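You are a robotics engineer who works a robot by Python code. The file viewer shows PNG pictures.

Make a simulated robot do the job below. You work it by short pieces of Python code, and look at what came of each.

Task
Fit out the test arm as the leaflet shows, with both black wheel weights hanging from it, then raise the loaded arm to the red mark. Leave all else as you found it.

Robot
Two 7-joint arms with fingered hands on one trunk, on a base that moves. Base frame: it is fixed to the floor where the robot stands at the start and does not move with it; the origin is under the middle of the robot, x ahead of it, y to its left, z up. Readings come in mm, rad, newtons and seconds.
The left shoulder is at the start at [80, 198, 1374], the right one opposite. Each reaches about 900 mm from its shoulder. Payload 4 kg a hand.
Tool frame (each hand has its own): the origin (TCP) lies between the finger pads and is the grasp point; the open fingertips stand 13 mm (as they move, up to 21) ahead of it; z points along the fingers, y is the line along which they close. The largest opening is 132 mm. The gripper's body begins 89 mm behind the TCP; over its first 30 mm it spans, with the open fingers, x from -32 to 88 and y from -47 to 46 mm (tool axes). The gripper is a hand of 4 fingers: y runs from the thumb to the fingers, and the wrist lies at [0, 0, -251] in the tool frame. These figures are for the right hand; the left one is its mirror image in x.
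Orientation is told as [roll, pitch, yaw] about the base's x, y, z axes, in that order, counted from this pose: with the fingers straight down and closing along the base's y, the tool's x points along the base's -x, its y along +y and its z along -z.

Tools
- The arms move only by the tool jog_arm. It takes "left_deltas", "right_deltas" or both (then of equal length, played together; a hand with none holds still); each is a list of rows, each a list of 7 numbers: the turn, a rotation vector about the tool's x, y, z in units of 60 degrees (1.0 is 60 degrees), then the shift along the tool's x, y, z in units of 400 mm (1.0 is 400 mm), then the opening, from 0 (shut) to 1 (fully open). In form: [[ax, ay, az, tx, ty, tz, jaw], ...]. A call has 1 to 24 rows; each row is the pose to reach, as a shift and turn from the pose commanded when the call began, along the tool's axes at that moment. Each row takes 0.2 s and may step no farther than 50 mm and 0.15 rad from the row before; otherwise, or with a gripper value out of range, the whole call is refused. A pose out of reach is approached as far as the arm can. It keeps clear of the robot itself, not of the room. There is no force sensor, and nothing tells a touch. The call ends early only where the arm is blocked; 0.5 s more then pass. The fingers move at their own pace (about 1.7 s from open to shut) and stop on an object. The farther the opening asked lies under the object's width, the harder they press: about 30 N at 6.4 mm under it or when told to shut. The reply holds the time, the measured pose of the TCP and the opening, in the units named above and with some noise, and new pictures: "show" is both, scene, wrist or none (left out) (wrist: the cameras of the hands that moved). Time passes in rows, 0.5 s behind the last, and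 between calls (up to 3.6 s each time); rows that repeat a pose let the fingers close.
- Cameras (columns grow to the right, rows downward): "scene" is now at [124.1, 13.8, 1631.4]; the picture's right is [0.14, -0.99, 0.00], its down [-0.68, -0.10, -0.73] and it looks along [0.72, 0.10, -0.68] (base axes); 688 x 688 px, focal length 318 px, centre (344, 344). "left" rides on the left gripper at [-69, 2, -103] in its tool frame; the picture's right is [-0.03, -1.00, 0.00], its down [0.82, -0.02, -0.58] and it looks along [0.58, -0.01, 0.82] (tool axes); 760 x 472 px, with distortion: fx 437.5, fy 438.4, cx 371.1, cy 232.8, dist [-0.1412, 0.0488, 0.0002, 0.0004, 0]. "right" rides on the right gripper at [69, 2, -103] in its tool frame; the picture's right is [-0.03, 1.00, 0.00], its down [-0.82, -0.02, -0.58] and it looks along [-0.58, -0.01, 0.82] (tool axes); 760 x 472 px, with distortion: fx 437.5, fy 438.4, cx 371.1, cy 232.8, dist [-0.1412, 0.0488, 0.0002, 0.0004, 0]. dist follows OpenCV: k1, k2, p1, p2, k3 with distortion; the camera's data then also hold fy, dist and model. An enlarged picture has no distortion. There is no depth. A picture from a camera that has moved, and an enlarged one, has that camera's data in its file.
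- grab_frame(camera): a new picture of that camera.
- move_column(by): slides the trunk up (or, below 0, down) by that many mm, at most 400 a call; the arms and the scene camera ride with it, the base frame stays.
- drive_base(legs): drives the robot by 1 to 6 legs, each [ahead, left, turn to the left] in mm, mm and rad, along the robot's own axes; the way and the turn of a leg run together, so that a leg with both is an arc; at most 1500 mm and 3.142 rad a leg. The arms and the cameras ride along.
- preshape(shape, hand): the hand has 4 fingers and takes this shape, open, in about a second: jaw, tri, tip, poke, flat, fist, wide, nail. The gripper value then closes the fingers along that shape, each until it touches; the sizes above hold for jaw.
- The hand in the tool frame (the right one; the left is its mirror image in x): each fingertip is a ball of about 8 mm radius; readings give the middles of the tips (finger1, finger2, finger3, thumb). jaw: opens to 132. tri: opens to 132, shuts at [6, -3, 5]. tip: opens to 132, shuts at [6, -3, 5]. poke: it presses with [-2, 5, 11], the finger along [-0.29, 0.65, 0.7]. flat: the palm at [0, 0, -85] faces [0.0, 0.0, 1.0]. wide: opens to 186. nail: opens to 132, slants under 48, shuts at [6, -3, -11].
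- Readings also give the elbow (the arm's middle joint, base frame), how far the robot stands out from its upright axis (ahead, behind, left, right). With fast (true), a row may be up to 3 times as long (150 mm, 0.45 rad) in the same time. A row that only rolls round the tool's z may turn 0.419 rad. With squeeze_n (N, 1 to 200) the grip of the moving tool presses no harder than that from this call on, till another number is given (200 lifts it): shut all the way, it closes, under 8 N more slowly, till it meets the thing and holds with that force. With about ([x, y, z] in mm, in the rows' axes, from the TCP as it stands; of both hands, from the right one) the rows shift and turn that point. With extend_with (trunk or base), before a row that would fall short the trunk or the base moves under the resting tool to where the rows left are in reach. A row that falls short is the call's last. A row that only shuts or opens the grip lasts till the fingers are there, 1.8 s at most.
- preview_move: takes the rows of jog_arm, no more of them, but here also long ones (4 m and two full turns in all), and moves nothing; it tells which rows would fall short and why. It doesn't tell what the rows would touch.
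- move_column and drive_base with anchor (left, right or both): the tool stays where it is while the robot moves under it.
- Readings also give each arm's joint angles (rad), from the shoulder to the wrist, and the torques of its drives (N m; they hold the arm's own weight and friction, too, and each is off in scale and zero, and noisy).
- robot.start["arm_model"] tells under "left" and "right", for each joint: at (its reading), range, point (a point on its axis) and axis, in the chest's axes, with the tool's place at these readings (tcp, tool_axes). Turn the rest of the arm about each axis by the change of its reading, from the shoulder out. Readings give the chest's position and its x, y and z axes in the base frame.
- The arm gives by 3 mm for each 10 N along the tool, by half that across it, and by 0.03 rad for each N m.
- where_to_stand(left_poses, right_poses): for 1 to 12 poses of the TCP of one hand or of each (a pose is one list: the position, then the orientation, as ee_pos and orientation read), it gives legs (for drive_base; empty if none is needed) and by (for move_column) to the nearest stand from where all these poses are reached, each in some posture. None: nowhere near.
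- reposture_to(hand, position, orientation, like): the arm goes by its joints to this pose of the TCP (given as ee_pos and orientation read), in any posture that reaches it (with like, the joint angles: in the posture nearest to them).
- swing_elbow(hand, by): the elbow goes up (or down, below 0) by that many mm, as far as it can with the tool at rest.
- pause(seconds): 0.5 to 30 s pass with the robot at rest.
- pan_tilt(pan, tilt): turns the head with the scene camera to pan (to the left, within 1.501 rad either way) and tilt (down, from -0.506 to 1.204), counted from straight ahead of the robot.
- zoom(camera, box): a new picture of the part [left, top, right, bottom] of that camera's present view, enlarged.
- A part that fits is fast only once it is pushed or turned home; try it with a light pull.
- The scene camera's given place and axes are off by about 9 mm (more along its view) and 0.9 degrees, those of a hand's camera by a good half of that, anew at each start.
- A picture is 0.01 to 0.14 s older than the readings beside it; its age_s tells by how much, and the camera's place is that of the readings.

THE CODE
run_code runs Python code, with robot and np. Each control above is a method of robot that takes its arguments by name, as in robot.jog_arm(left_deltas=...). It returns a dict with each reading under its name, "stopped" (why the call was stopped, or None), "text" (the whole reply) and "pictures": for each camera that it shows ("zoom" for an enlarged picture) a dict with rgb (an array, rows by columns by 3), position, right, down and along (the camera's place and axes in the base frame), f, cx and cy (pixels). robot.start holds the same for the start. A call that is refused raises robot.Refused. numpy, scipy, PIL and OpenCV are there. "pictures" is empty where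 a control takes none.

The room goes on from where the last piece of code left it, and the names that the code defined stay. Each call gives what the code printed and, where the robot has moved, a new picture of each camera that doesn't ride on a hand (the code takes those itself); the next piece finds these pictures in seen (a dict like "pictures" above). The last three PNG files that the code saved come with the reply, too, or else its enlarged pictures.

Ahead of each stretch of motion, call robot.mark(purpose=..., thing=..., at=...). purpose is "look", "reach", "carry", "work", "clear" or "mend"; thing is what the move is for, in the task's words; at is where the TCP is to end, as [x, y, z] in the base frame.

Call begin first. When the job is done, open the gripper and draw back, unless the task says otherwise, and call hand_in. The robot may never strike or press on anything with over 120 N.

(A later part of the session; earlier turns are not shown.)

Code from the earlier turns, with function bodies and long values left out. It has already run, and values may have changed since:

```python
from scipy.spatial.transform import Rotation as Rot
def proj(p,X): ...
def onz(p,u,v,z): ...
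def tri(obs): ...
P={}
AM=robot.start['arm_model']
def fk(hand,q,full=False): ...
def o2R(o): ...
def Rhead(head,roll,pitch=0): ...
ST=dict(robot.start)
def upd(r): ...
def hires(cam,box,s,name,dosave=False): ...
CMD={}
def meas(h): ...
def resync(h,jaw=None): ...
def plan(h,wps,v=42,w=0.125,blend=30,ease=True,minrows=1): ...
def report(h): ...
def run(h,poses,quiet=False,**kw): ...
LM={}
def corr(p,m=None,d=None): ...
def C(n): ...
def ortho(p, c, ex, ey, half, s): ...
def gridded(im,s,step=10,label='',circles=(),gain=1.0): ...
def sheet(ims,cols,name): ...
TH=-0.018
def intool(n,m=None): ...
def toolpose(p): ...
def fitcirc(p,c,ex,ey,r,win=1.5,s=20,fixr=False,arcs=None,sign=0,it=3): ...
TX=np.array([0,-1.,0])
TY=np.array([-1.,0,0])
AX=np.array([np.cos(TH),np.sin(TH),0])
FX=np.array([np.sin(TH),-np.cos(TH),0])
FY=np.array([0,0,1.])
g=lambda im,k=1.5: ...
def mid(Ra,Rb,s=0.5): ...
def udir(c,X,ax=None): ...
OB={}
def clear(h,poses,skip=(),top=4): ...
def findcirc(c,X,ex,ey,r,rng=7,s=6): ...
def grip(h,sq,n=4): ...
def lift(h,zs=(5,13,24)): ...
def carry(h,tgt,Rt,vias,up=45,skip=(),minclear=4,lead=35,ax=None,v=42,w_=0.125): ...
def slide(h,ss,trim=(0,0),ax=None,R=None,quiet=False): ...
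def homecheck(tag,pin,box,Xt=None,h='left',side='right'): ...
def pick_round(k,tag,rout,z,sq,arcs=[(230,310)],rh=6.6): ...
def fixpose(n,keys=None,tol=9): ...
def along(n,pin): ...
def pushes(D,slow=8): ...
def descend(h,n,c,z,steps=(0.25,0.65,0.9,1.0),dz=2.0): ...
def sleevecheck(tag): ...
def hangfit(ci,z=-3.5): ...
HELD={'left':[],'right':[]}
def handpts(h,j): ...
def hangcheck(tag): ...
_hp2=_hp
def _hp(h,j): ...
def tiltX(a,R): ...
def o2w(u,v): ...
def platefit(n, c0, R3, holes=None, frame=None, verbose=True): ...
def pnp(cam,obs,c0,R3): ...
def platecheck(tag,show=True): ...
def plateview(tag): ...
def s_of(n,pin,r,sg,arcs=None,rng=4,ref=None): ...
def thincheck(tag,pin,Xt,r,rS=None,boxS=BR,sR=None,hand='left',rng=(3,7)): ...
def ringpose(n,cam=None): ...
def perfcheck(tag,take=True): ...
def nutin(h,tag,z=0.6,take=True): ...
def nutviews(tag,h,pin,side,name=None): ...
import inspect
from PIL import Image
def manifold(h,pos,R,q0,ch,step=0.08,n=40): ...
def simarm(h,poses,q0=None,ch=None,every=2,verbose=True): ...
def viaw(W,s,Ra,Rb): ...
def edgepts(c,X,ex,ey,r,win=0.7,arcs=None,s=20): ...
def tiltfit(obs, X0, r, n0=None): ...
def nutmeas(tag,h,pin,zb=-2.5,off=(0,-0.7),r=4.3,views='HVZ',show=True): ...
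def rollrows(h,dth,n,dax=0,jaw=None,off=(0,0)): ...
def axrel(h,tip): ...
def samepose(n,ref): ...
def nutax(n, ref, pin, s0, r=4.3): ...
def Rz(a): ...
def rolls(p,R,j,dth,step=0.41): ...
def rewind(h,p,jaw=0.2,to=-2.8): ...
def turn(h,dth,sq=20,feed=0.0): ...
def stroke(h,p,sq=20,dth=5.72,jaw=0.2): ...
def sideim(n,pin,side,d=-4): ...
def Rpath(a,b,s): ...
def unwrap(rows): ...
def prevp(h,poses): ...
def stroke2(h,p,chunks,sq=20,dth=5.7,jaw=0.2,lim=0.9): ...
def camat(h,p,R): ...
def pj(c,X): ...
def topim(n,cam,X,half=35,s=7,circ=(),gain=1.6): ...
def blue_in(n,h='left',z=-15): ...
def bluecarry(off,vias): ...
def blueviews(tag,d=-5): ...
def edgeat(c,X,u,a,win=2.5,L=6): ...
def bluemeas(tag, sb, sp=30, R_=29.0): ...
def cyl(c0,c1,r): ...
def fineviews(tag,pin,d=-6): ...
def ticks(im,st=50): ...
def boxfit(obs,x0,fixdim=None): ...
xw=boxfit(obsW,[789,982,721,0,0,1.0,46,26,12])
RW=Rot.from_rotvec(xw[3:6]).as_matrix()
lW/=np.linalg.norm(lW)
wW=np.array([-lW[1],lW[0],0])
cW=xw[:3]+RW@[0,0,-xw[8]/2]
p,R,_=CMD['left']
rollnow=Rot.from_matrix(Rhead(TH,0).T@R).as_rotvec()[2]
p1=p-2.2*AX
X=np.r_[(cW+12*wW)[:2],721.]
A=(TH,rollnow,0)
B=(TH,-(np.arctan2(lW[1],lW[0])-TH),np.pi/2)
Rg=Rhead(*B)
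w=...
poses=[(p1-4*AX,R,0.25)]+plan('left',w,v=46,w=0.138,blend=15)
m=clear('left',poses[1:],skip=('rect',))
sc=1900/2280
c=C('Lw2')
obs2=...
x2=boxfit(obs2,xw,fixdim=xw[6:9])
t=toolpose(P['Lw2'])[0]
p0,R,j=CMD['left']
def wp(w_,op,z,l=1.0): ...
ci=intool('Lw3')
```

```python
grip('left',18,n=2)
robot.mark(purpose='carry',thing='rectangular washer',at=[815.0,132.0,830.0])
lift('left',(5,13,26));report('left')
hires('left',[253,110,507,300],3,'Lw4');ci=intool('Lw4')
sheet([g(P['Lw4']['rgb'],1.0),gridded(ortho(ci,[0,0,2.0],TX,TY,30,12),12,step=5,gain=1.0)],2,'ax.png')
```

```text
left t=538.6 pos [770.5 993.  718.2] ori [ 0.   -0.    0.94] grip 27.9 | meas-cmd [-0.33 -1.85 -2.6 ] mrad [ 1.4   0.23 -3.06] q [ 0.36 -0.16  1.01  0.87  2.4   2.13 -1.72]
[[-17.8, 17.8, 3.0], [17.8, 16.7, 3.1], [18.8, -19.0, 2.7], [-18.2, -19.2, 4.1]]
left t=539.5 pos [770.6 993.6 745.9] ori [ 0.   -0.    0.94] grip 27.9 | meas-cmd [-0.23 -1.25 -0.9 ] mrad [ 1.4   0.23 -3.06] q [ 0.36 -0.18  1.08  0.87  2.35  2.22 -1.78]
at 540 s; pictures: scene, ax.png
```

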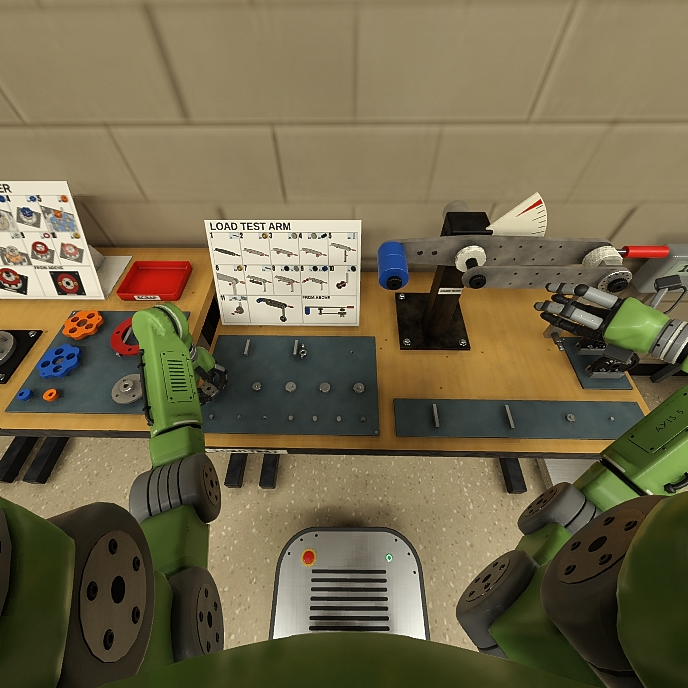

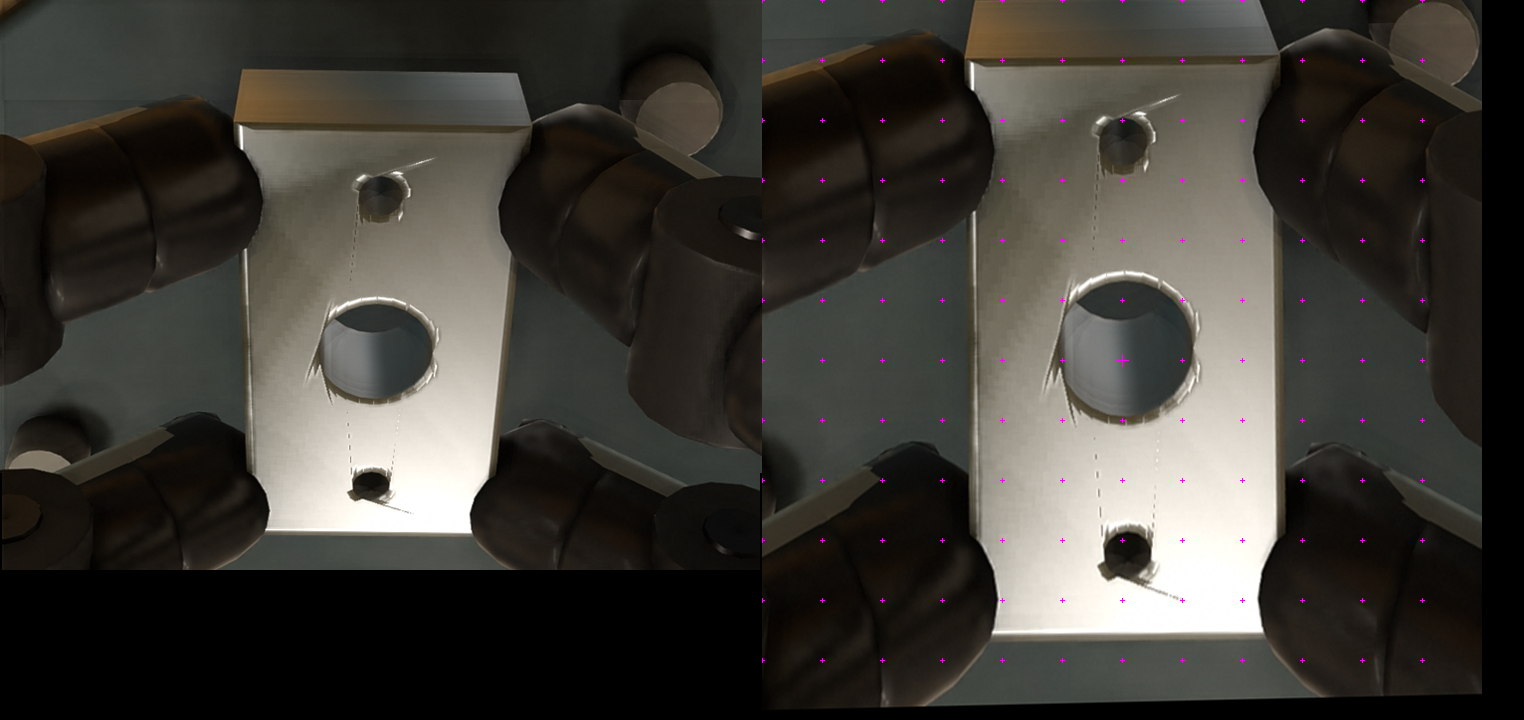

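```python
Wc=np.array([864,-44,750.]);cands=[]
for n,p in P.items():
    try:
        c=C(n);uv=proj(c,Wc);H_,W_=p['rgb'].shape[:2];d=np.linalg.norm(Wc-c['position'])
        if 0<uv[0]<W_ and 0<uv[1]<H_ and (Wc-c['position'])@c['along']>0: cands.append((c['f']/d,n,np.round(c['position']),uv.round(),(W_,H_)))
    except Exception as e: pass
cands.sort(key=lambda x:-x[0])
for k in cands[:14]: print(k)
def cropat(n,X,half=95,size=560):
    c=C(n);v=np.array(X)-c['position'];v/=np.linalg.norm(v);ex=np.cross(v,[0,0,1.]);ex/=np.linalg.norm(ex);ey=np.cross(ex,v)
    return gridded(ortho(c,X,ex,ey,half,size/2/half),size/2/half,step=1000,gain=1.6,label=n)
sheet([cropat(k[1],Wc) for k in cands[:6]],3,'ax.png')
print({k:v for k,v in LM.items() if 'wh' in k})
```

```text
(np.float64(2.124062985370633), 'R0', array([ 563.,  -40., 1232.]), array([558., 640.]), (1736, 1448))
(np.float64(1.9170227370746271), 'S4', array([ 389.,  433., 1482.]), array([2541.,  908.]), (2759, 1380))
(np.float64(1.810817221359344), 'S3', array([ 387.,  434., 1558.]), array([2381.,  874.]), (2759, 1380))
(np.float64(1.6981071185530061), 'S2', array([ 395.,  443., 1646.]), array([2574., 1131.]), (3437, 2069))
(np.float64(1.6456555519521758), 'S0', array([ 124.,   13., 1640.]), array([1907.,  871.]), (2759, 1380))
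(np.float64(1.637117877550256), 'S1', array([ 122.,   12., 1646.]), array([1905.,  878.]), (2069, 1380))
{}
at 540 s; pictures: ax.png
```

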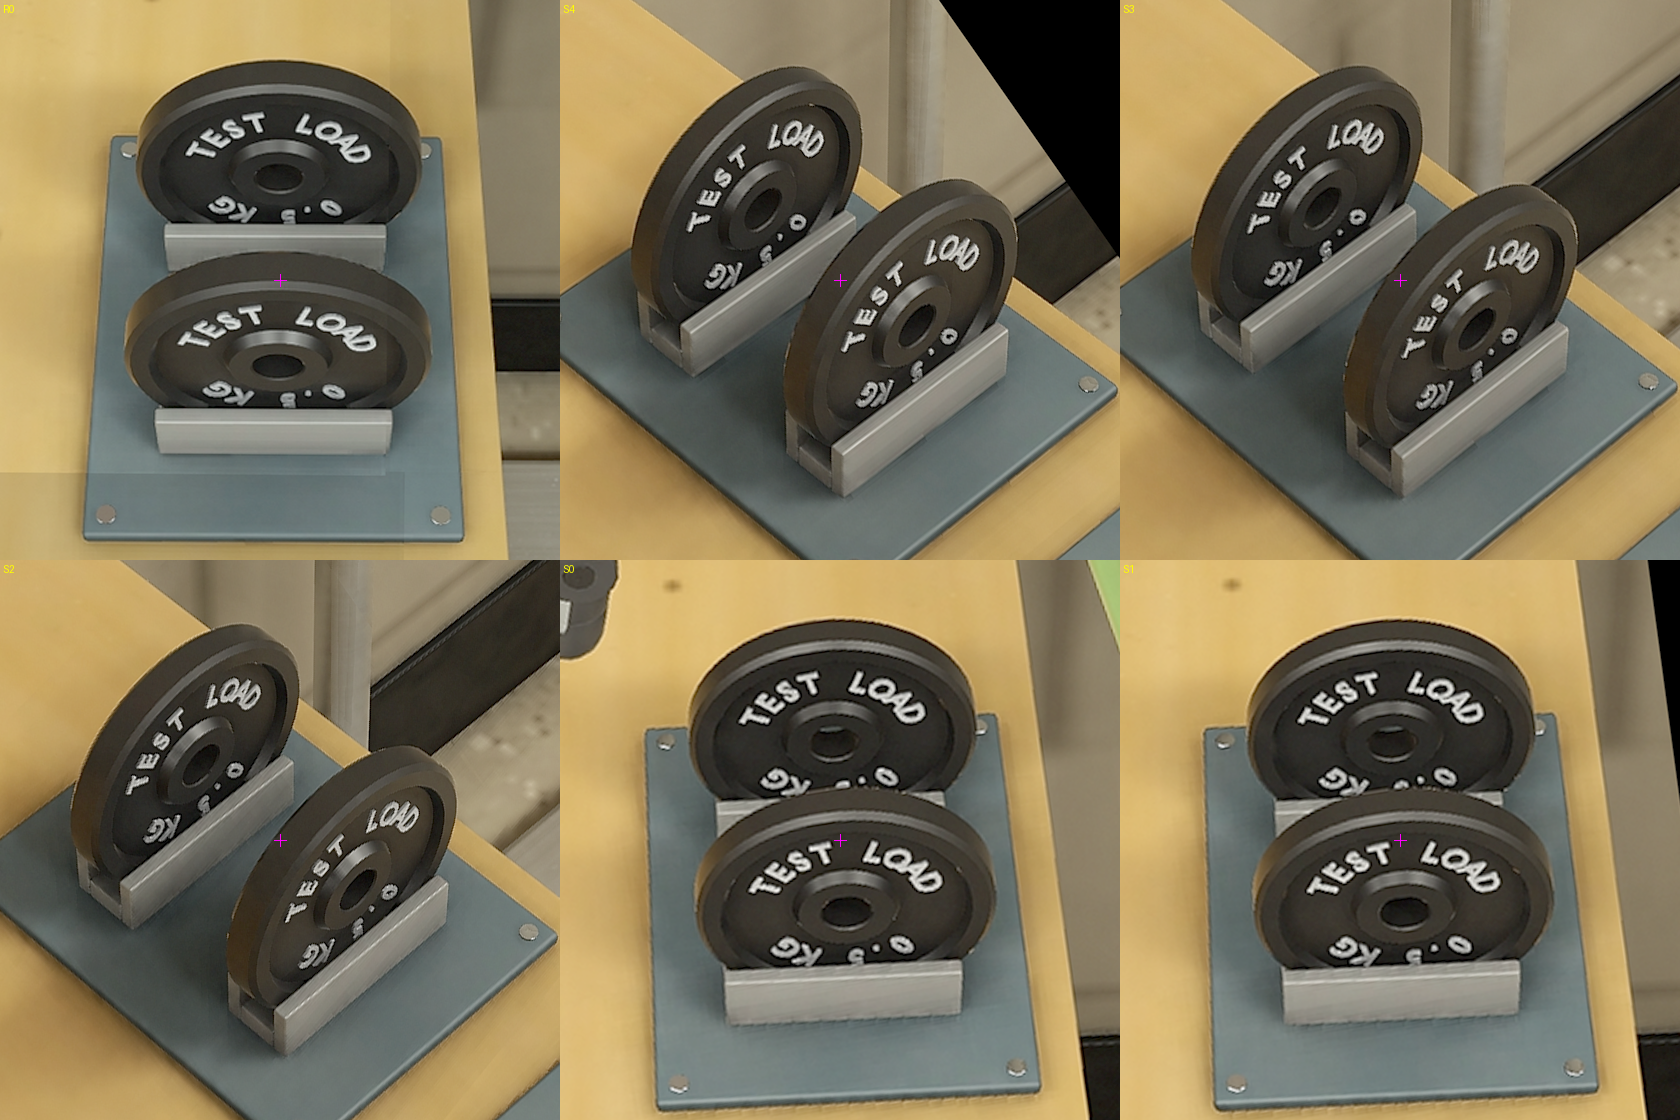

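```python
RWp=Rhead(TH,np.pi,0.175)
stud=np.array([827,132.5,830.])
def sol(h,ch,path,q0):
    out=[];q=np.array(q0,float)
    for nm,p,R in path:
        t,Rr=fk(h,q);t=t+ch
        q,e=simarm(h,[(t*(1-s)+np.array(p)*s,mid(Rr,R,s)) for s in np.linspace(0,1,12)[1:]]+[(np.array(p,float),R)]*5,q0=q,ch=ch,verbose=False)
        pts=fk(h,q,True)[2];t2,_=fk(h,q);rg=np.array(AM[h]['range'])
        print('   %-7s'%nm,q,'err %.0f'%np.linalg.norm(t2+ch-p),'rear',pts[2][:2].round(),'elb',(pts[3]+ch).round())
for base,zc in(([285,370],1210),([280,380],1160),([265,390],1140)):
    chs=np.array([base[0]+2,base[1],zc],float);print(base,zc)
    sol('right',chs,[('wh1 pre',[780,-43,770],RWp),('wh1',[831,-43,761],RWp),('wh2',[910,-45,761],RWp),('pre',stud-20*AX,RWp),('home',stud+40*AX,RWp),('back',stud-35*AX,RWp)],ST['right_joint angles'])
    sol('left',chs,[('mid',[760,560,860],Rhead(-0.3,-1.2,0.7)),('studpre',stud-25*AX,Rhead(TH,-np.pi/2)),('stud',stud+8*AX,Rhead(TH,-np.pi/2)),('mid',[800,560,860],Rhead(-0.3,-1.2,0.7)),('wing',[900,768,722],Rhead(TH,-np.pi/2,np.pi/2))],ST['left_joint angles'])
```

```text
[285, 370] 1210
   wh1 pre [ 0.9  -0.33  0.25  1.54  1.7  -1.02  0.29] err 0 rear [  44. -156.] elb [346. 196. 881.]
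   wh1     [ 0.77 -0.19  0.2   1.44  1.67 -0.86  0.24] err 0 rear [  55. -176.] elb [369. 169. 878.]
   wh2     [ 0.62  0.01  0.19  1.23  1.65 -0.69  0.18] err 0 rear [  79. -199.] elb [421. 132. 885.]
   pre     [ 0.18 -0.67  0.44  1.81  0.77 -0.28  0.92] err 0 rear [ -25. -180.] elb [259. 191. 907.]
   home    [ 0.14 -0.46  0.39  1.7   0.54 -0.31  1.18] err 0 rear [   4. -188.] elb [316. 179. 890.]
   back    [ 0.19 -0.6   0.22  1.97  0.78 -0.3   0.93] err 0 rear [ -15. -180.] elb [244. 195. 902.]
   mid     [ 0.24 -0.27 -0.    2.46  2.86  1.69 -1.32] err 43 rear [ 35. 187.] elb [312. 554. 877.]
   studpre [-1.16  0.42  0.04  0.92  1.1   1.36  1.39] err 0 rear [105. 134.] elb [434. 406. 922.]
   stud    [-1.1   0.45  0.11  0.76  1.09  1.29  1.48] err 0 rear [111. 131.] elb [453. 393. 938.]
   mid     [ 0.2  -0.17  0.05  2.32  2.86  1.69 -1.28] err 36 rear [ 49. 191.] elb [352. 564. 874.]
   wing    [ 0.36  0.78  0.05  0.76  2.51  1.94 -1.01] err 0 rear [188. 238.] elb [ 614.  660. 1004.]
[280, 380] 1160
   wh1 pre [ 0.91 -0.36  0.33  1.64  1.59 -1.07  0.49] err 0 rear [  42. -152.] elb [344. 203. 834.]
   wh1     [ 0.78 -0.21  0.26  1.56  1.53 -0.92  0.47] err 0 rear [  53. -173.] elb [366. 177. 830.]
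   wh2     [ 0.63 -0.01  0.23  1.36  1.45 -0.75  0.46] err 0 rear [  76. -197.] elb [416. 141. 837.]
   pre     [ 0.22 -0.64  0.42  1.97  0.64 -0.47  1.17] err 0 rear [ -20. -176.] elb [260. 204. 854.]
   home    [ 0.17 -0.43  0.39  1.85  0.5  -0.51  1.33] err 0 rear [   9. -186.] elb [319. 189. 838.]
   back    [ 0.24 -0.62  0.3   2.08  0.67 -0.49  1.15] err 0 rear [ -17. -175.] elb [247. 209. 853.]
   mid     [ 0.18 -0.33  0.31  2.37  2.86  1.87 -1.3 ] err 11 rear [ 24. 187.] elb [338. 573. 833.]
   studpre [-1.16  0.4   0.08  1.06  1.18  1.35  1.22] err 0 rear [104. 137.] elb [430. 416. 873.]
   stud    [-1.1   0.42  0.18  0.9   1.18  1.28  1.3 ] err 0 rear [109. 136.] elb [447. 406. 888.]
   mid     [ 0.15 -0.26  0.39  2.2   2.86  1.84 -1.28] err 10 rear [ 35. 190.] elb [374. 579. 836.]
   wing    [ 0.34  0.71  0.21  0.8   2.4   2.14 -1.1 ] err 0 rear [182. 234.] elb [611. 666. 962.]
[265, 390] 1140
   wh1 pre [ 0.89 -0.33  0.37  1.64  1.54 -1.07  0.57] err 0 rear [  44. -156.] elb [339. 200. 815.]
   wh1     [ 0.77 -0.18  0.29  1.55  1.47 -0.93  0.56] err 0 rear [  56. -177.] elb [363. 175. 812.]
   wh2     [ 0.63  0.03  0.26  1.35  1.39 -0.76  0.54] err 0 rear [  82. -201.] elb [415. 141. 822.]
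   pre     [ 0.25 -0.6   0.46  1.97  0.64 -0.57  1.23] err 0 rear [ -14. -175.] elb [265. 212. 830.]
   home    [ 0.2  -0.39  0.43  1.83  0.53 -0.59  1.36] err 0 rear [  15. -185.] elb [323. 196. 819.]
   back    [ 0.27 -0.59  0.36  2.06  0.67 -0.58  1.2 ] err 0 rear [ -13. -173.] elb [251. 218. 829.]
   mid     [ 0.13 -0.45  0.63  2.18  2.86  1.87 -1.26] err 2 rear [  6. 188.] elb [338. 586. 830.]
   studpre [-1.14  0.43  0.11  1.03  1.2   1.33  1.19] err 0 rear [107. 133.] elb [424. 415. 863.]
   stud    [-1.08  0.47  0.18  0.88  1.2   1.25  1.27] err 0 rear [113. 130.] elb [442. 405. 879.]
   mid     [ 0.11 -0.35  0.67  2.02  2.86  1.84 -1.24] err 2 rear [ 20. 191.] elb [374. 590. 835.]
   wing    [ 0.32  0.74  0.29  0.68  2.4   2.13 -1.07] err 0 rear [186. 232.] elb [608. 673. 963.]
at 540 s; pictures: none, as the robot has not moved
```

```python
chs=np.array([242,310,ST['chest position'][2]]);ch=np.array(ST['chest position']);dS=chs-ch
sol('right',chs,[('wh1 pre',[780,-43,770],RWp),('wh1',[831,-43,761],RWp),('wh2',[910,-45,761],RWp),('pre',stud-20*AX,RWp),('home',stud+40*AX,RWp),('back',stud-35*AX,RWp)],ST['right_joint angles'])
RLw=o2R([-0.87,0.25,1.52]);pw=np.array([700,430,872.])
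c=camat('left',pw,RLw);print('stud uv',pj(c,stud),pj(c,stud+47*AX),pj(c,stud-30*AX),c['position'])
OB.pop('rect');HELD['left']=[([x,0,7],13) for x in(-12,0,12)]
p0,R,_=CMD['left'];w=[(p0+[0,0,30],None),(pw-dS,RLw)]
poses=plan('left',w,v=44,w=0.13,blend=25);q,e=simarm('left',poses,every=3);m=clear('left',poses)
sol('left',chs,[('studpre',stud-25*AX,Rhead(TH,-np.pi/2)),('stud',stud+8*AX,Rhead(TH,-np.pi/2))],q)
ok=prevp('left',poses)
```

```text
wh1 pre [ 0.62 -0.33  0.2   1.59  1.59 -0.69  0.25] err 0 rear [  34. -167.] elb [288. 135. 882.]
   wh1     [ 0.52 -0.18  0.17  1.45  1.58 -0.58  0.21] err 0 rear [  52. -183.] elb [325. 109. 878.]
   wh2     [ 0.42  0.05  0.15  1.21  1.6  -0.46  0.13] err 0 rear [  86. -202.] elb [392.  80. 887.]
   pre     [-0.11 -1.05  1.47  0.87  0.87  0.18  0.64] err 0 rear [ -67. -213.] elb [277. 107. 990.]
   home    [-0.08 -0.76  1.37  0.74  1.17  0.12  0.36] err 0 rear [ -38. -207.] elb [330. 113. 974.]
   back    [-0.11 -1.02  1.28  1.11  1.33  0.15  0.19] err 0 rear [ -64. -214.] elb [255. 104. 971.]
stud uv [370.04 348.97] [399.41 321.41] [349.15 368.58] [624.3  516.86 917.8 ]
0 [771. 994. 767.] [ 0.37 -0.19  1.14  0.86  2.31  2.29 -1.82] e 0.0 m 0.52 rear [  49.  186. -165.] elb [486. 884. 979.]
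3 [764. 922. 807.] [ 0.34 -0.46  1.15  1.3   2.55  2.26 -1.5 ] e 0.0 m 0.32 rear [   8.  172. -150.] elb [425. 859. 955.]
6 [757. 848. 837.] [ 0.23 -0.62  0.92  1.79  2.81  1.97 -0.99] e 0.0 m 0.05 rear [ -17.  175. -137.] elb [357. 836. 926.]
9 [749. 774. 867.] [-0.07 -0.67  0.58  2.18  2.86  1.51 -0.33] e 4.4 m 0.00 rear [ -26.  204. -132.] elb [287. 844. 909.]
10 [748. 761. 872.] [-0.14 -0.67  0.54  2.22  2.83  1.42 -0.19] e 0.0 m 0.03 rear [ -26.  212. -131.] elb [278. 851. 909.]
clearance: ['table 39 (held, row 0)', 'wing 155 (held, row 6)', 'arm 192 (pip, row 10)', 'leaflet 210 (tip, row 0)']
   studpre [-1.01  0.26  0.12  1.06  1.16  1.17  1.41] err 0 rear [100. 161.] elb [393. 390. 907.]
   stud    [-0.95  0.31  0.18  0.91  1.14  1.11  1.49] err 0 rear [107. 156.] elb [413. 376. 920.]
11 rows; every row is in reach
at 540 s; pictures: scene
```

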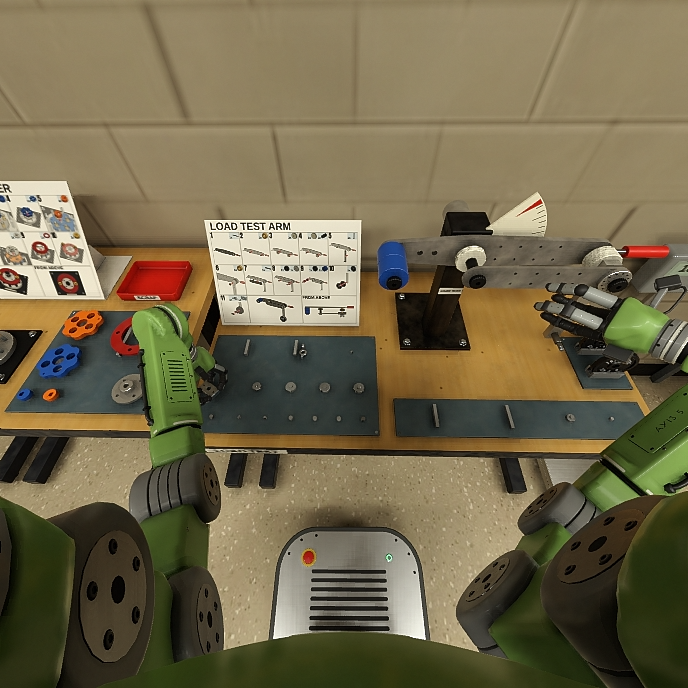

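```python
for base,zc in(([240,315],1140),([250,330],1120)):
    chs=np.array([base[0]+2,base[1],zc],float);dS=chs-ch;print(base,zc)
    sol('right',chs,[('wh1 pre',[790,-43,768],RWp),('wh1',[831,-43,761],RWp),('wh2',[910,-45,761],RWp),('up',[880,-40,850],RWp),('pre',stud-20*AX,RWp),('home',stud+40*AX,RWp),('back',stud-35*AX,RWp)],ST['right_joint angles'])
    for pw in([720,440,872.],[740,450,880.]):
        pw=np.array(pw);c=camat('left',pw,RLw);print('stud uv',pj(c,stud))
        poses=plan('left',[(p0+[0,0,30],None),(pw-dS,RLw)],v=44,w=0.13,blend=25);q,e=simarm('left',poses,every=30)
    sol('left',chs,[('studpre',stud-25*AX,Rhead(TH,-np.pi/2)),('stud',stud+8*AX,Rhead(TH,-np.pi/2)),('mid',[820,560,860],Rhead(0,-1.57,0.7)),('wing',[900,768,722],Rhead(TH,-np.pi/2,np.pi/2))],q)
```

```text
[240, 315] 1140
   wh1 pre [ 0.61 -0.38  0.33  1.73  1.32 -0.76  0.62] err 0 rear [  26. -162.] elb [291. 137. 815.]
   wh1     [ 0.53 -0.25  0.27  1.65  1.25 -0.68  0.64] err 0 rear [  42. -177.] elb [319. 118. 810.]
   wh2     [ 0.43 -0.02  0.26  1.41  1.16 -0.56  0.67] err 0 rear [  74. -196.] elb [384.  88. 817.]
   up      [ 0.45 -0.19  0.47  1.64  0.93 -0.79  1.09] err 0 rear [  49. -184.] elb [364.  96. 824.]
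   pre     [-0.08 -0.52  0.43  1.94 -0.09 -0.54  1.93] err 0 rear [  -6. -205.] elb [257. 112. 824.]
   home    [-0.06 -0.3   0.38  1.8  -0.03 -0.57  1.88] err 0 rear [  28. -201.] elb [319. 117. 815.]
   back    [-0.09 -0.52  0.34  2.03 -0.1  -0.55  1.94] err 0 rear [  -5. -206.] elb [243. 110. 823.]
stud uv [354.65 366.78]
0 [771. 994. 767.] [ 0.37 -0.19  1.14  0.86  2.31  2.29 -1.82] e 0.0 m 0.52 rear [  49.  186. -165.] elb [486. 884. 979.]
10 [768. 766. 944.] [-0.11 -0.61  0.77  2.17  2.72  1.75 -0.32] e 0.0 m 0.14 rear [ -18.  207. -138.] elb [336. 842. 914.]
stud uv [333.03 379.16]
0 [771. 995. 767.] [ 0.37 -0.19  1.14  0.86  2.31  2.29 -1.82] e 0.0 m 0.52 rear [  49.  186. -165.] elb [486. 884. 979.]
10 [788. 776. 952.] [-0.05 -0.55  0.81  2.1   2.74  1.79 -0.38] e 0.0 m 0.12 rear [  -9.  202. -143.] elb [360. 839. 916.]
   studpre [-1.02  0.19  0.23  1.25  1.31  1.18  1.13] err 0 rear [ 95. 170.] elb [390. 399. 837.]
   stud    [-0.96  0.24  0.27  1.13  1.32  1.1   1.2 ] err 0 rear [100. 165.] elb [407. 388. 847.]
   mid     [ 0.15 -0.34  0.84  1.78  2.75  1.69 -0.63] err 0 rear [ 22. 188.] elb [375. 521. 852.]
   wing    [ 0.42  1.38 -0.26  0.25  2.66  1.64 -0.92] err 8 rear [229. 264.] elb [ 624.  646. 1070.]
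[250, 330] 1120
   wh1 pre [ 0.68 -0.4   0.37  1.76  1.33 -0.86  0.69] err 0 rear [  27. -157.] elb [303. 154. 797.]
   wh1     [ 0.59 -0.27  0.31  1.69  1.25 -0.77  0.71] err 0 rear [  41. -173.] elb [329. 133. 792.]
   wh2     [ 0.48 -0.04  0.28  1.47  1.14 -0.65  0.75] err 0 rear [  71. -195.] elb [390. 101. 798.]
   up      [ 0.51 -0.19  0.48  1.69  0.97 -0.88  1.12] err 0 rear [  50. -183.] elb [375. 107. 805.]
   pre     [-0.02 -0.56  0.46  2.    0.07 -0.59  1.8 ] err 0 rear [ -12. -200.] elb [260. 130. 807.]
   home    [-0.01 -0.35  0.43  1.85  0.1  -0.63  1.79] err 0 rear [  20. -199.] elb [322. 132. 798.]
   back    [-0.03 -0.58  0.4   2.08  0.06 -0.59  1.81] err 0 rear [ -14. -200.] elb [245. 130. 808.]
stud uv [354.65 366.78]
0 [771. 994. 767.] [ 0.37 -0.19  1.14  0.86  2.31  2.29 -1.82] e 0.0 m 0.52 rear [  49.  186. -165.] elb [486. 884. 979.]
10 [758. 751. 964.] [-0.18 -0.61  0.81  2.21  2.62  1.84 -0.31] e 0.0 m 0.24 rear [ -16.  214. -138.] elb [343. 843. 917.]
stud uv [333.03 379.16]
0 [771. 995. 767.] [ 0.37 -0.19  1.14  0.86  2.31  2.29 -1.82] e 0.0 m 0.52 rear [  49.  186. -165.] elb [486. 884. 979.]
10 [778. 761. 972.] [-0.12 -0.55  0.85  2.14  2.65  1.88 -0.36] e 0.0 m 0.22 rear [  -9.  208. -143.] elb [366. 839. 919.]
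   studpre [-1.06  0.2   0.25  1.26  1.32  1.23  1.06] err 0 rear [ 95. 167.] elb [399. 405. 821.]
   stud    [-0.99  0.25  0.29  1.15  1.33  1.15  1.12] err 0 rear [100. 162.] elb [416. 394. 832.]
   mid     [ 0.11 -0.35  0.87  1.83  2.67  1.78 -0.63] err 0 rear [ 20. 191.] elb [386. 533. 835.]
   wing    [ 0.4   1.05  0.07  0.49  2.5   1.97 -1.06] err 0 rear [212. 254.] elb [618. 649. 997.]
at 540 s; pictures: none, as the robot has not moved
```

```python
chs=np.array([257,338,1120.]);dS=chs-ch;pw=np.array([735,458,880.])
poses=plan('left',[(p0+[0,0,30],None),(pw-dS,RLw)],v=44,w=0.13,blend=25);m=clear('left',poses)
if prevp('left',poses):
    run('left',poses)
    robot.mark(purpose='reach',thing='first black wheel weight',at=[831.0,-43.0,761.0])
    r=upd(robot.move_column(by=float(1120-ST['chest position'][2])));print(ST['chest position'],r['stopped'])
    if not r['stopped']:
        b=ST['robot x, y, heading'];r=upd(robot.drive_base(legs=[[float(257-ST['chest position'][0]),float(338-ST['chest position'][1]),0]]));print(ST['robot x, y, heading'],ST['chest position'])
    resync('right');resync('left');report('right');report('left')
```

```text
clearance: ['table 40 (held, row 0)', 'arm 165 (dist, row 10)', 'blues 181 (tip, row 10)', 'wing 184 (held, row 4)']
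11 rows; every row is in reach
left t=542.3 pos [769.  759.  971.8] ori [-0.87  0.25  1.52] grip 27.9 | meas-cmd [ 0.7 -2.4  0.2] mrad [ 2.9  -2.09  2.49] q [-0.15 -0.67  0.95  2.11  2.65  1.81 -0.32]
[288.2, 641.7, 1121.4] None
[254.2, 337.0, -0.001] [256.1, 336.2, 1119.9]
right t=546.5 pos [754.6 -24.8 949.3] ori [-1.16  0.64  2.5 ] grip 32.0 | meas-cmd [0. 0. 0.] mrad [0. 0. 0.] q [ 0.93 -0.17  1.03  1.36  2.14 -2.25  2.32]
left t=546.5 pos [736.9 454.7 880.9] ori [-0.87  0.25  1.52] grip 28.1 | meas-cmd [0. 0. 0.] mrad [0. 0. 0.] q [-0.15 -0.64  0.93  2.13  2.65  1.83 -0.33]
at 546 s; pictures: scene
```

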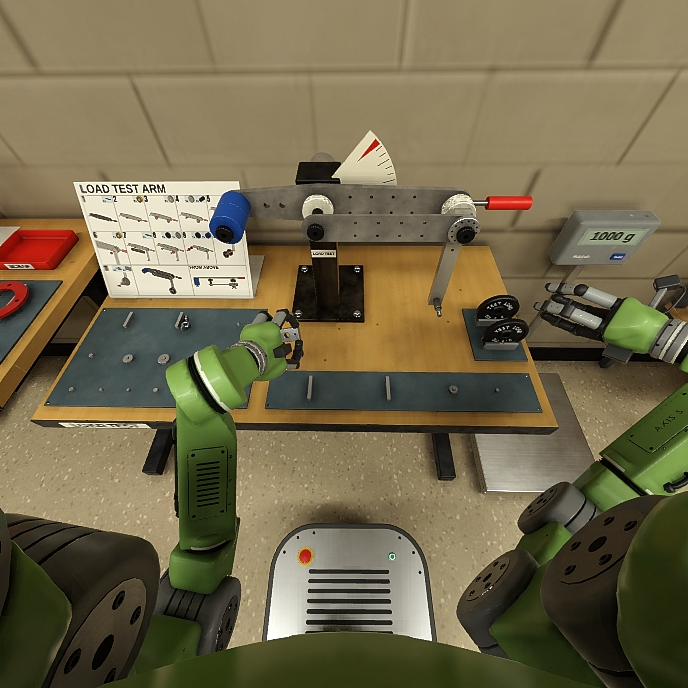

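```python
def shot(n,cam,X,wd=None,ht=None,s=None):
    pr=robot.grab_frame(camera=cam)['pictures'][cam];pr['cam']=cam;uv=proj(corr(pr),X)
    d=(126,78,6) if cam!='scene' else (57,57,12);wd=wd or d[0];ht=ht or d[1];s=s or d[2]
    hires(cam,[uv[0]-wd/2,uv[1]-ht/2,uv[0]+wd/2,uv[1]+ht/2],s,n);return C(n)
def axview(n,X,half=(36,26),s=10,gain=1.5,step=5):
    c=C(n);u=udir(c,X);return gridded(ortho(c,X,AX,u,half,s),s,step=step,gain=gain,label=n+str(u.round(2)))
X=stud+25*AX
shot('Vs10','left',X);shot('Zs10','scene',X)
sheet([axview('Vs10',X),axview('Zs10',X)],2,'a.png')
shot('Vw10','left',Wc,200,156,6);shot('Zw10','scene',Wc,80,80,12)
sheet([cropat('Vw10',Wc,size=760),cropat('Zw10',Wc,size=760)],2,'b.png')
```

```text
at 546 s; pictures: a.png, b.png
```

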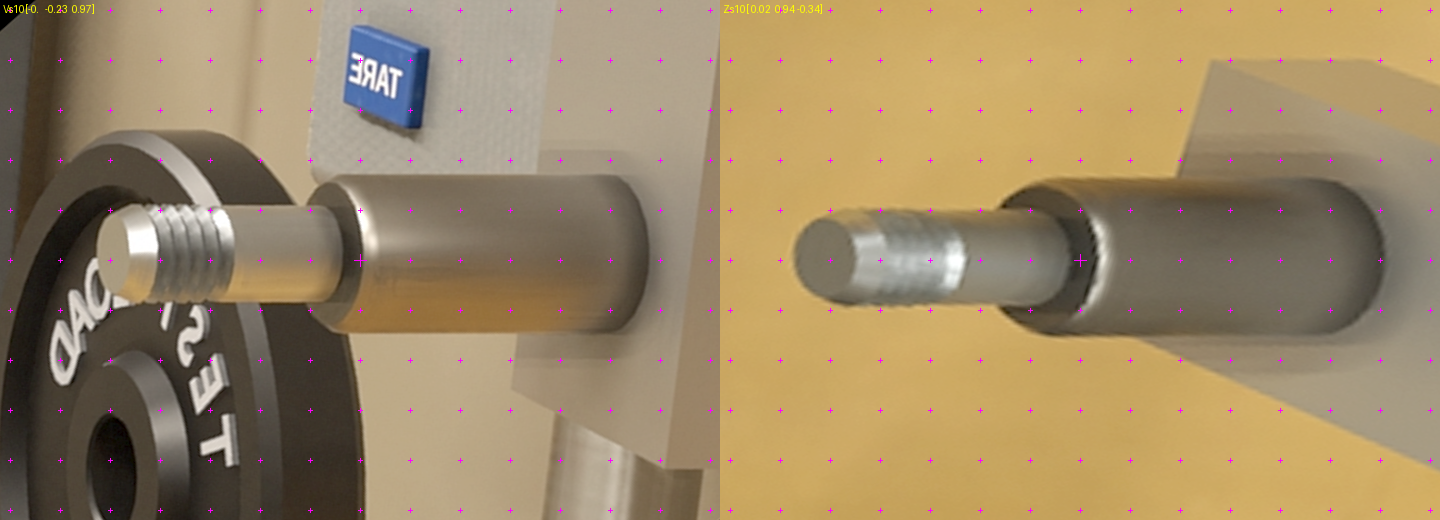

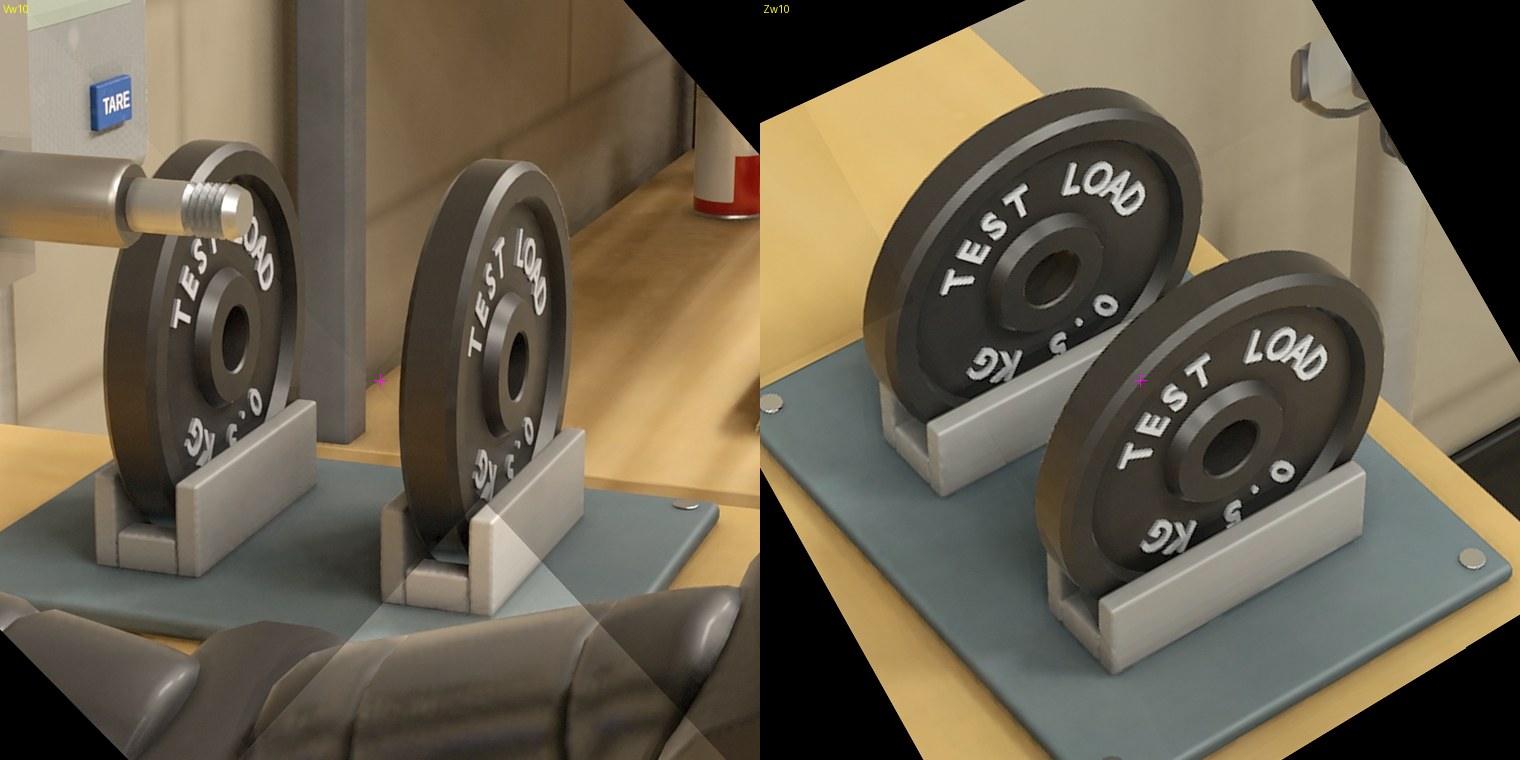

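```python
uV=udir(C('Vs10'),X);uZ=udir(C('Zs10'),X);d=np.linalg.solve(np.array([uV[1:],uZ[1:]]),[0.6,0.3]);LM['tS']=stud+[0,d[0],d[1]];print(LM['tS'])
WH={}
for k,X0 in(('wh1',[824.7,-43.2,758]),('wh2',[903,-44.8,757])):
    res=[];obs=[]
    for n in('Vw10','Zw10','R0'):
        c=C(n);cc=findcirc(c,X0,FX,FY,8.3,7);cc,rr,e=fitcirc(c,cc,FX,FY,8.3,win=1.0);print(k,n,cc,'r %.2f e %.2f'%(rr,e));res.append((c,*proj(c,cc)))
    WH[k],e=tri(res);print(k,WH[k],e,tri(res[:2])[0])
ims=[]
for k in WH:
    for n in('Vw10','Zw10'): ims.append(gridded(ortho(C(n),WH[k],FX,FY,56,4.2),4.2,step=10,gain=1.8,circles=[8.3,15,48,50],label=k+n))
sheet(ims,4,'a.png')
sheet([axview('Vw10',WH[k]+7*AX,(22,60),6) for k in WH]+[axview('Zw10',WH[k]+7*AX,(32,60),6) for k in WH],4,'b.png')
```

```text
[827.   133.09 830.75]
wh1 Vw10 [824.68 -44.56 751.93] r 7.96 e 0.15
wh1 Zw10 [824.73 -41.29 759.51] r 8.10 e 0.09
wh1 R0 [824.71 -42.8  760.54] r 7.98 e 0.10
wh1 [826.76 -43.45 754.05] [2.99 1.73 1.49] [826.58 -44.51 753.22]
wh2 Vw10 [903.   -44.75 756.78] r 8.78 e 0.07
wh2 Zw10 [902.99 -45.31 755.01] r 8.20 e 0.07
wh2 R0 [903.01 -44.21 755.07] r 8.15 e 0.08
wh2 [902.17 -44.26 756.62] [0.67 0.49 0.22] [902.4  -44.48 756.55]
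at 546 s; pictures: a.png, b.png
```

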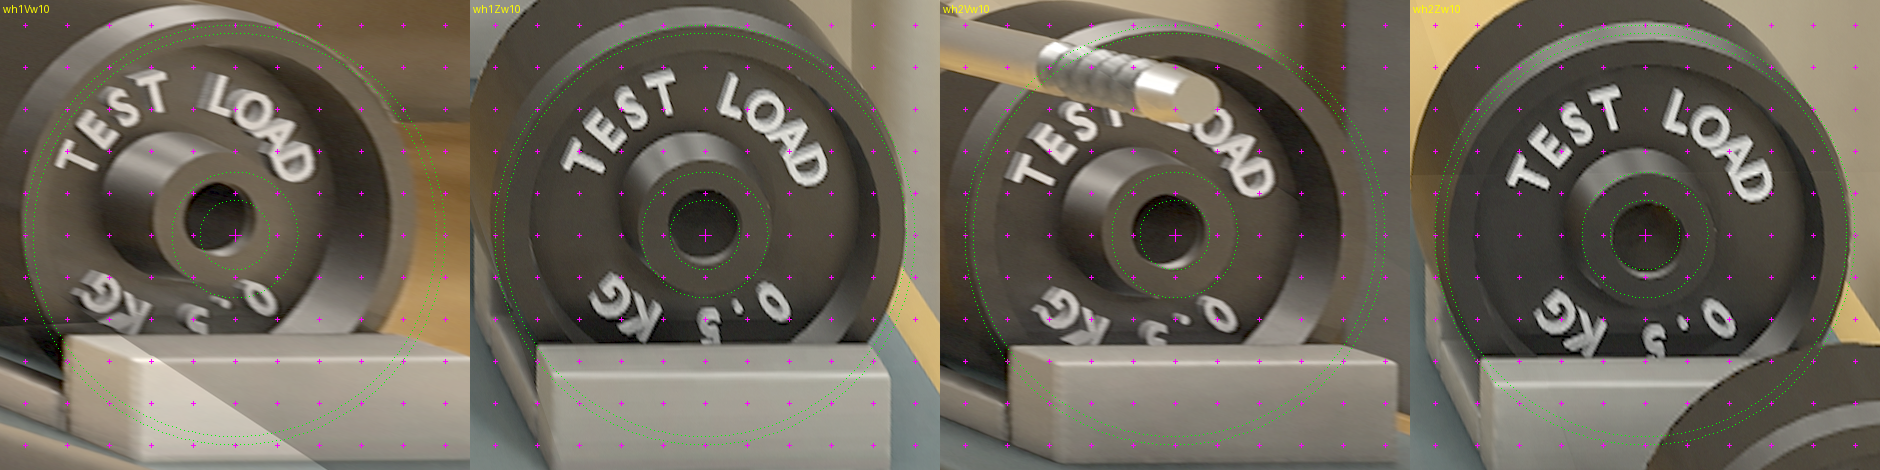

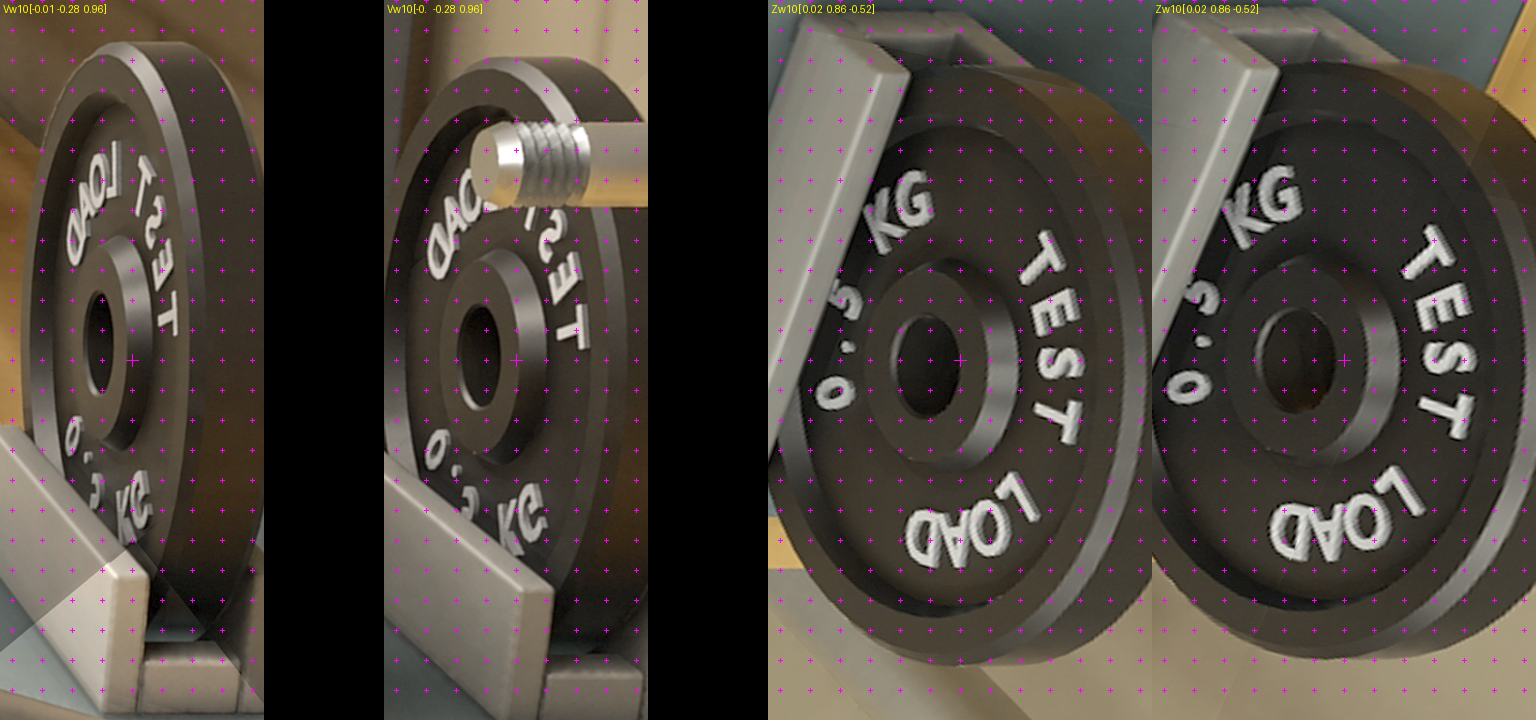

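```python
res=[]
for n in('Vw10','Zw10','R0'):
    c=C(n);cc=findcirc(c,[828.3,-44.6,756.7],FX,FY,8.4,4);cc,rr,e=fitcirc(c,cc,FX,FY,8.4,win=1.0);print(n,cc,'r %.2f e %.2f'%(rr,e));res.append((c,*proj(c,cc)))
WH['wh1'],e=tri(res);print(WH['wh1'],e)
t,R=meas('right');hires('scene',[520,260,688,400],4,'Zhand');c=C('Zhand')
v=(t-c['position']);print('view dir in tool',R.T@v/np.linalg.norm(v))
Image.fromarray(gridded(ortho(c,t-100*R[:,2],R[:,2],R[:,0],(130,110),4),4,step=10,gain=1.4)).save('a.png')
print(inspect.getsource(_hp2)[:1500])
```

```text
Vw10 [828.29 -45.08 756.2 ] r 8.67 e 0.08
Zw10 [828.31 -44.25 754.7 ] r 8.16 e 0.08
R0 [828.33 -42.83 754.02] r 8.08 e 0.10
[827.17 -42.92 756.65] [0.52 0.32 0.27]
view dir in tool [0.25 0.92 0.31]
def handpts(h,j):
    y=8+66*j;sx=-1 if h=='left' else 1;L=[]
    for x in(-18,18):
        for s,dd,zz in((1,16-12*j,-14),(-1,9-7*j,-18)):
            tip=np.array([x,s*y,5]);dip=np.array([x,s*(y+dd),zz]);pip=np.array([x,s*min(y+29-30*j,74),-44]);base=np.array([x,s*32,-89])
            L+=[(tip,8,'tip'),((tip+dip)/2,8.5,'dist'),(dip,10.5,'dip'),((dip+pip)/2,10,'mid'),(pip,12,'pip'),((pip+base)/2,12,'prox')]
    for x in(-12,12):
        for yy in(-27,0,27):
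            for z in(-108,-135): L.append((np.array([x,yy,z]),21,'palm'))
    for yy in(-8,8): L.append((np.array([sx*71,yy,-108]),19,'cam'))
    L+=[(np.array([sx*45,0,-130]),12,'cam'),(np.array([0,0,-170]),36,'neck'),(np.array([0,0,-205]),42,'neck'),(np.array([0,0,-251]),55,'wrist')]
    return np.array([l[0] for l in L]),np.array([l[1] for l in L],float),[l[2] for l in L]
at 546 s; pictures: a.png
```

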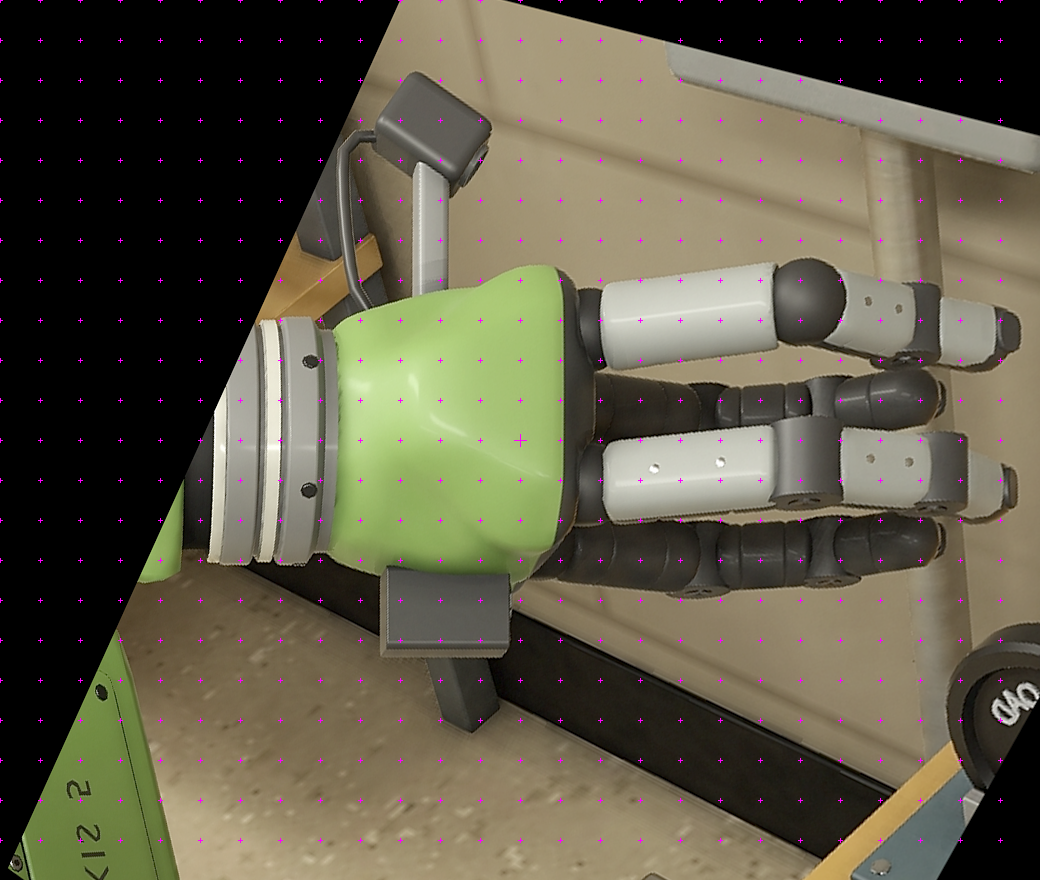

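```python
def boxob(lo,hi):
    lo=np.array(lo,float);hi=np.array(hi,float)
    def f(X):
        d=np.maximum(lo-X,X-hi);return np.linalg.norm(np.maximum(d,0),axis=1)+np.minimum(d.max(1),0)
    return f
for k in('wh1','wh2'):
    OB[k]=cyl(WH[k],WH[k]+14*AX,50);OB['slot'+k[-1]]=boxob([WH[k][0]-7,WH[k][1]-41,700],[WH[k][0]+21,WH[k][1]+41,732.5])
_hp3=_hp
def _hp(h,j):
    a,b,c=_hp3(h,j);sx=-1 if h=='left' else 1
    return np.r_[a,[[-40*sx,0,-113],[-40*sx,0,-125]]],np.r_[b,13,13],c+['block','block']
def wheelgrip(k): return WH[k]+7*AX-5*RWp[:,2]
Xg=wheelgrip('wh1');p0,R0c,_=CMD['right']
w=[(np.array([805,-40,875.]),mid(R0c,RWp,0.8),0.9),(Xg+[-4,0,56],RWp,0.9)]
poses=plan('right',w,v=42,w=0.125,blend=25);simarm('right',poses,every=3);m=clear('right',poses);clear('right',[poses[-1],(Xg,RWp,0.9)]);clear('right',[(wheelgrip('wh2')+[0,0,60],RWp,0.9),(wheelgrip('wh2'),RWp,0.9),(wheelgrip('wh2'),RWp,0.7)],skip=('wh1','wh2'))
def wheelsee(n,k):
    hires('right',[120,118,626,434],3,n);c=C(n)
    cc=findcirc(c,WH[k],FX,FY,8.4,4);cc,rr,e=fitcirc(c,cc,FX,FY,8.4,win=1.0);print('hole',cc,'r %.2f e %.2f'%(rr,e),'expected',WH[k])
    c2,r2,e2=fitcirc(c,cc,FX,FY,48,win=1.2,arcs=[(20,160)]);print('rim',c2,'r %.2f e %.2f'%(r2,e2))
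    return cc,gridded(ortho(c,cc,FX,FY,60,5),5,step=10,gain=1.7,circles=[rr,48])
if m>5 and prevp('right',poses):
    run('right',poses+[poses[-1]]);cc,im=wheelsee('Rw11','wh1')
    sheet([g(np.array(Image.fromarray(P['Rw11']['rgb']).resize((960,600))),1.5),im],2,'a.png')
```

```text
0 [759. -26. 943.] [ 0.92 -0.18  1.02  1.39  2.05 -2.18  2.23] e 0.0 m 0.64 rear [  59. -174. -165.] elb [406.  45. 869.]
3 [782. -33. 909.] [ 0.84 -0.31  0.89  1.62  1.63 -1.79  1.76] e 0.0 m 0.77 rear [  44. -160. -160.] elb [382.  85. 840.]
6 [807. -40. 866.] [ 0.72 -0.38  0.68  1.77  1.27 -1.27  1.27] e 0.0 m 0.77 rear [  30. -157. -156.] elb [349. 125. 814.]
8 [825. -43. 814.] [ 0.63 -0.36  0.49  1.74  1.18 -0.9   0.9 ] e 0.0 m 0.79 rear [  30. -164. -157.] elb [333. 139. 801.]
clearance: ['wh1 19 (tip, row 8)', 'slot1 60 (tip, row 8)', 'wh2 72 (tip, row 8)', 'table 74 (block, row 8)']
clearance: ['wh1 9 (tip, row 1)', 'table 18 (block, row 1)', 'slot1 19 (tip, row 1)', 'wh2 60 (tip, row 1)']
clearance: ['slot2 7 (tip, row 2)', 'slot1 8 (prox, row 2)', 'table 17 (block, row 1)', 'hanger 79 (pip, row 0)']
9 rows; every row is in reach
right t=549.5 pos [824.3 -40.6 814.9] ori [0.02 1.4  3.14] grip 117.5 | meas-cmd [-0.94  2.35  1.38] mrad [-3.14 -3.17 -1.32] q [ 0.64 -0.36  0.48  1.76  1.19 -0.9   0.89]
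hole [827.16 -43.44 756.92] r 8.22 e 0.05 expected [827.17 -42.92 756.65]
rim [827.16 -43.44 755.83] r 47.97 e 0.02
at 550 s; pictures: scene, a.png
```

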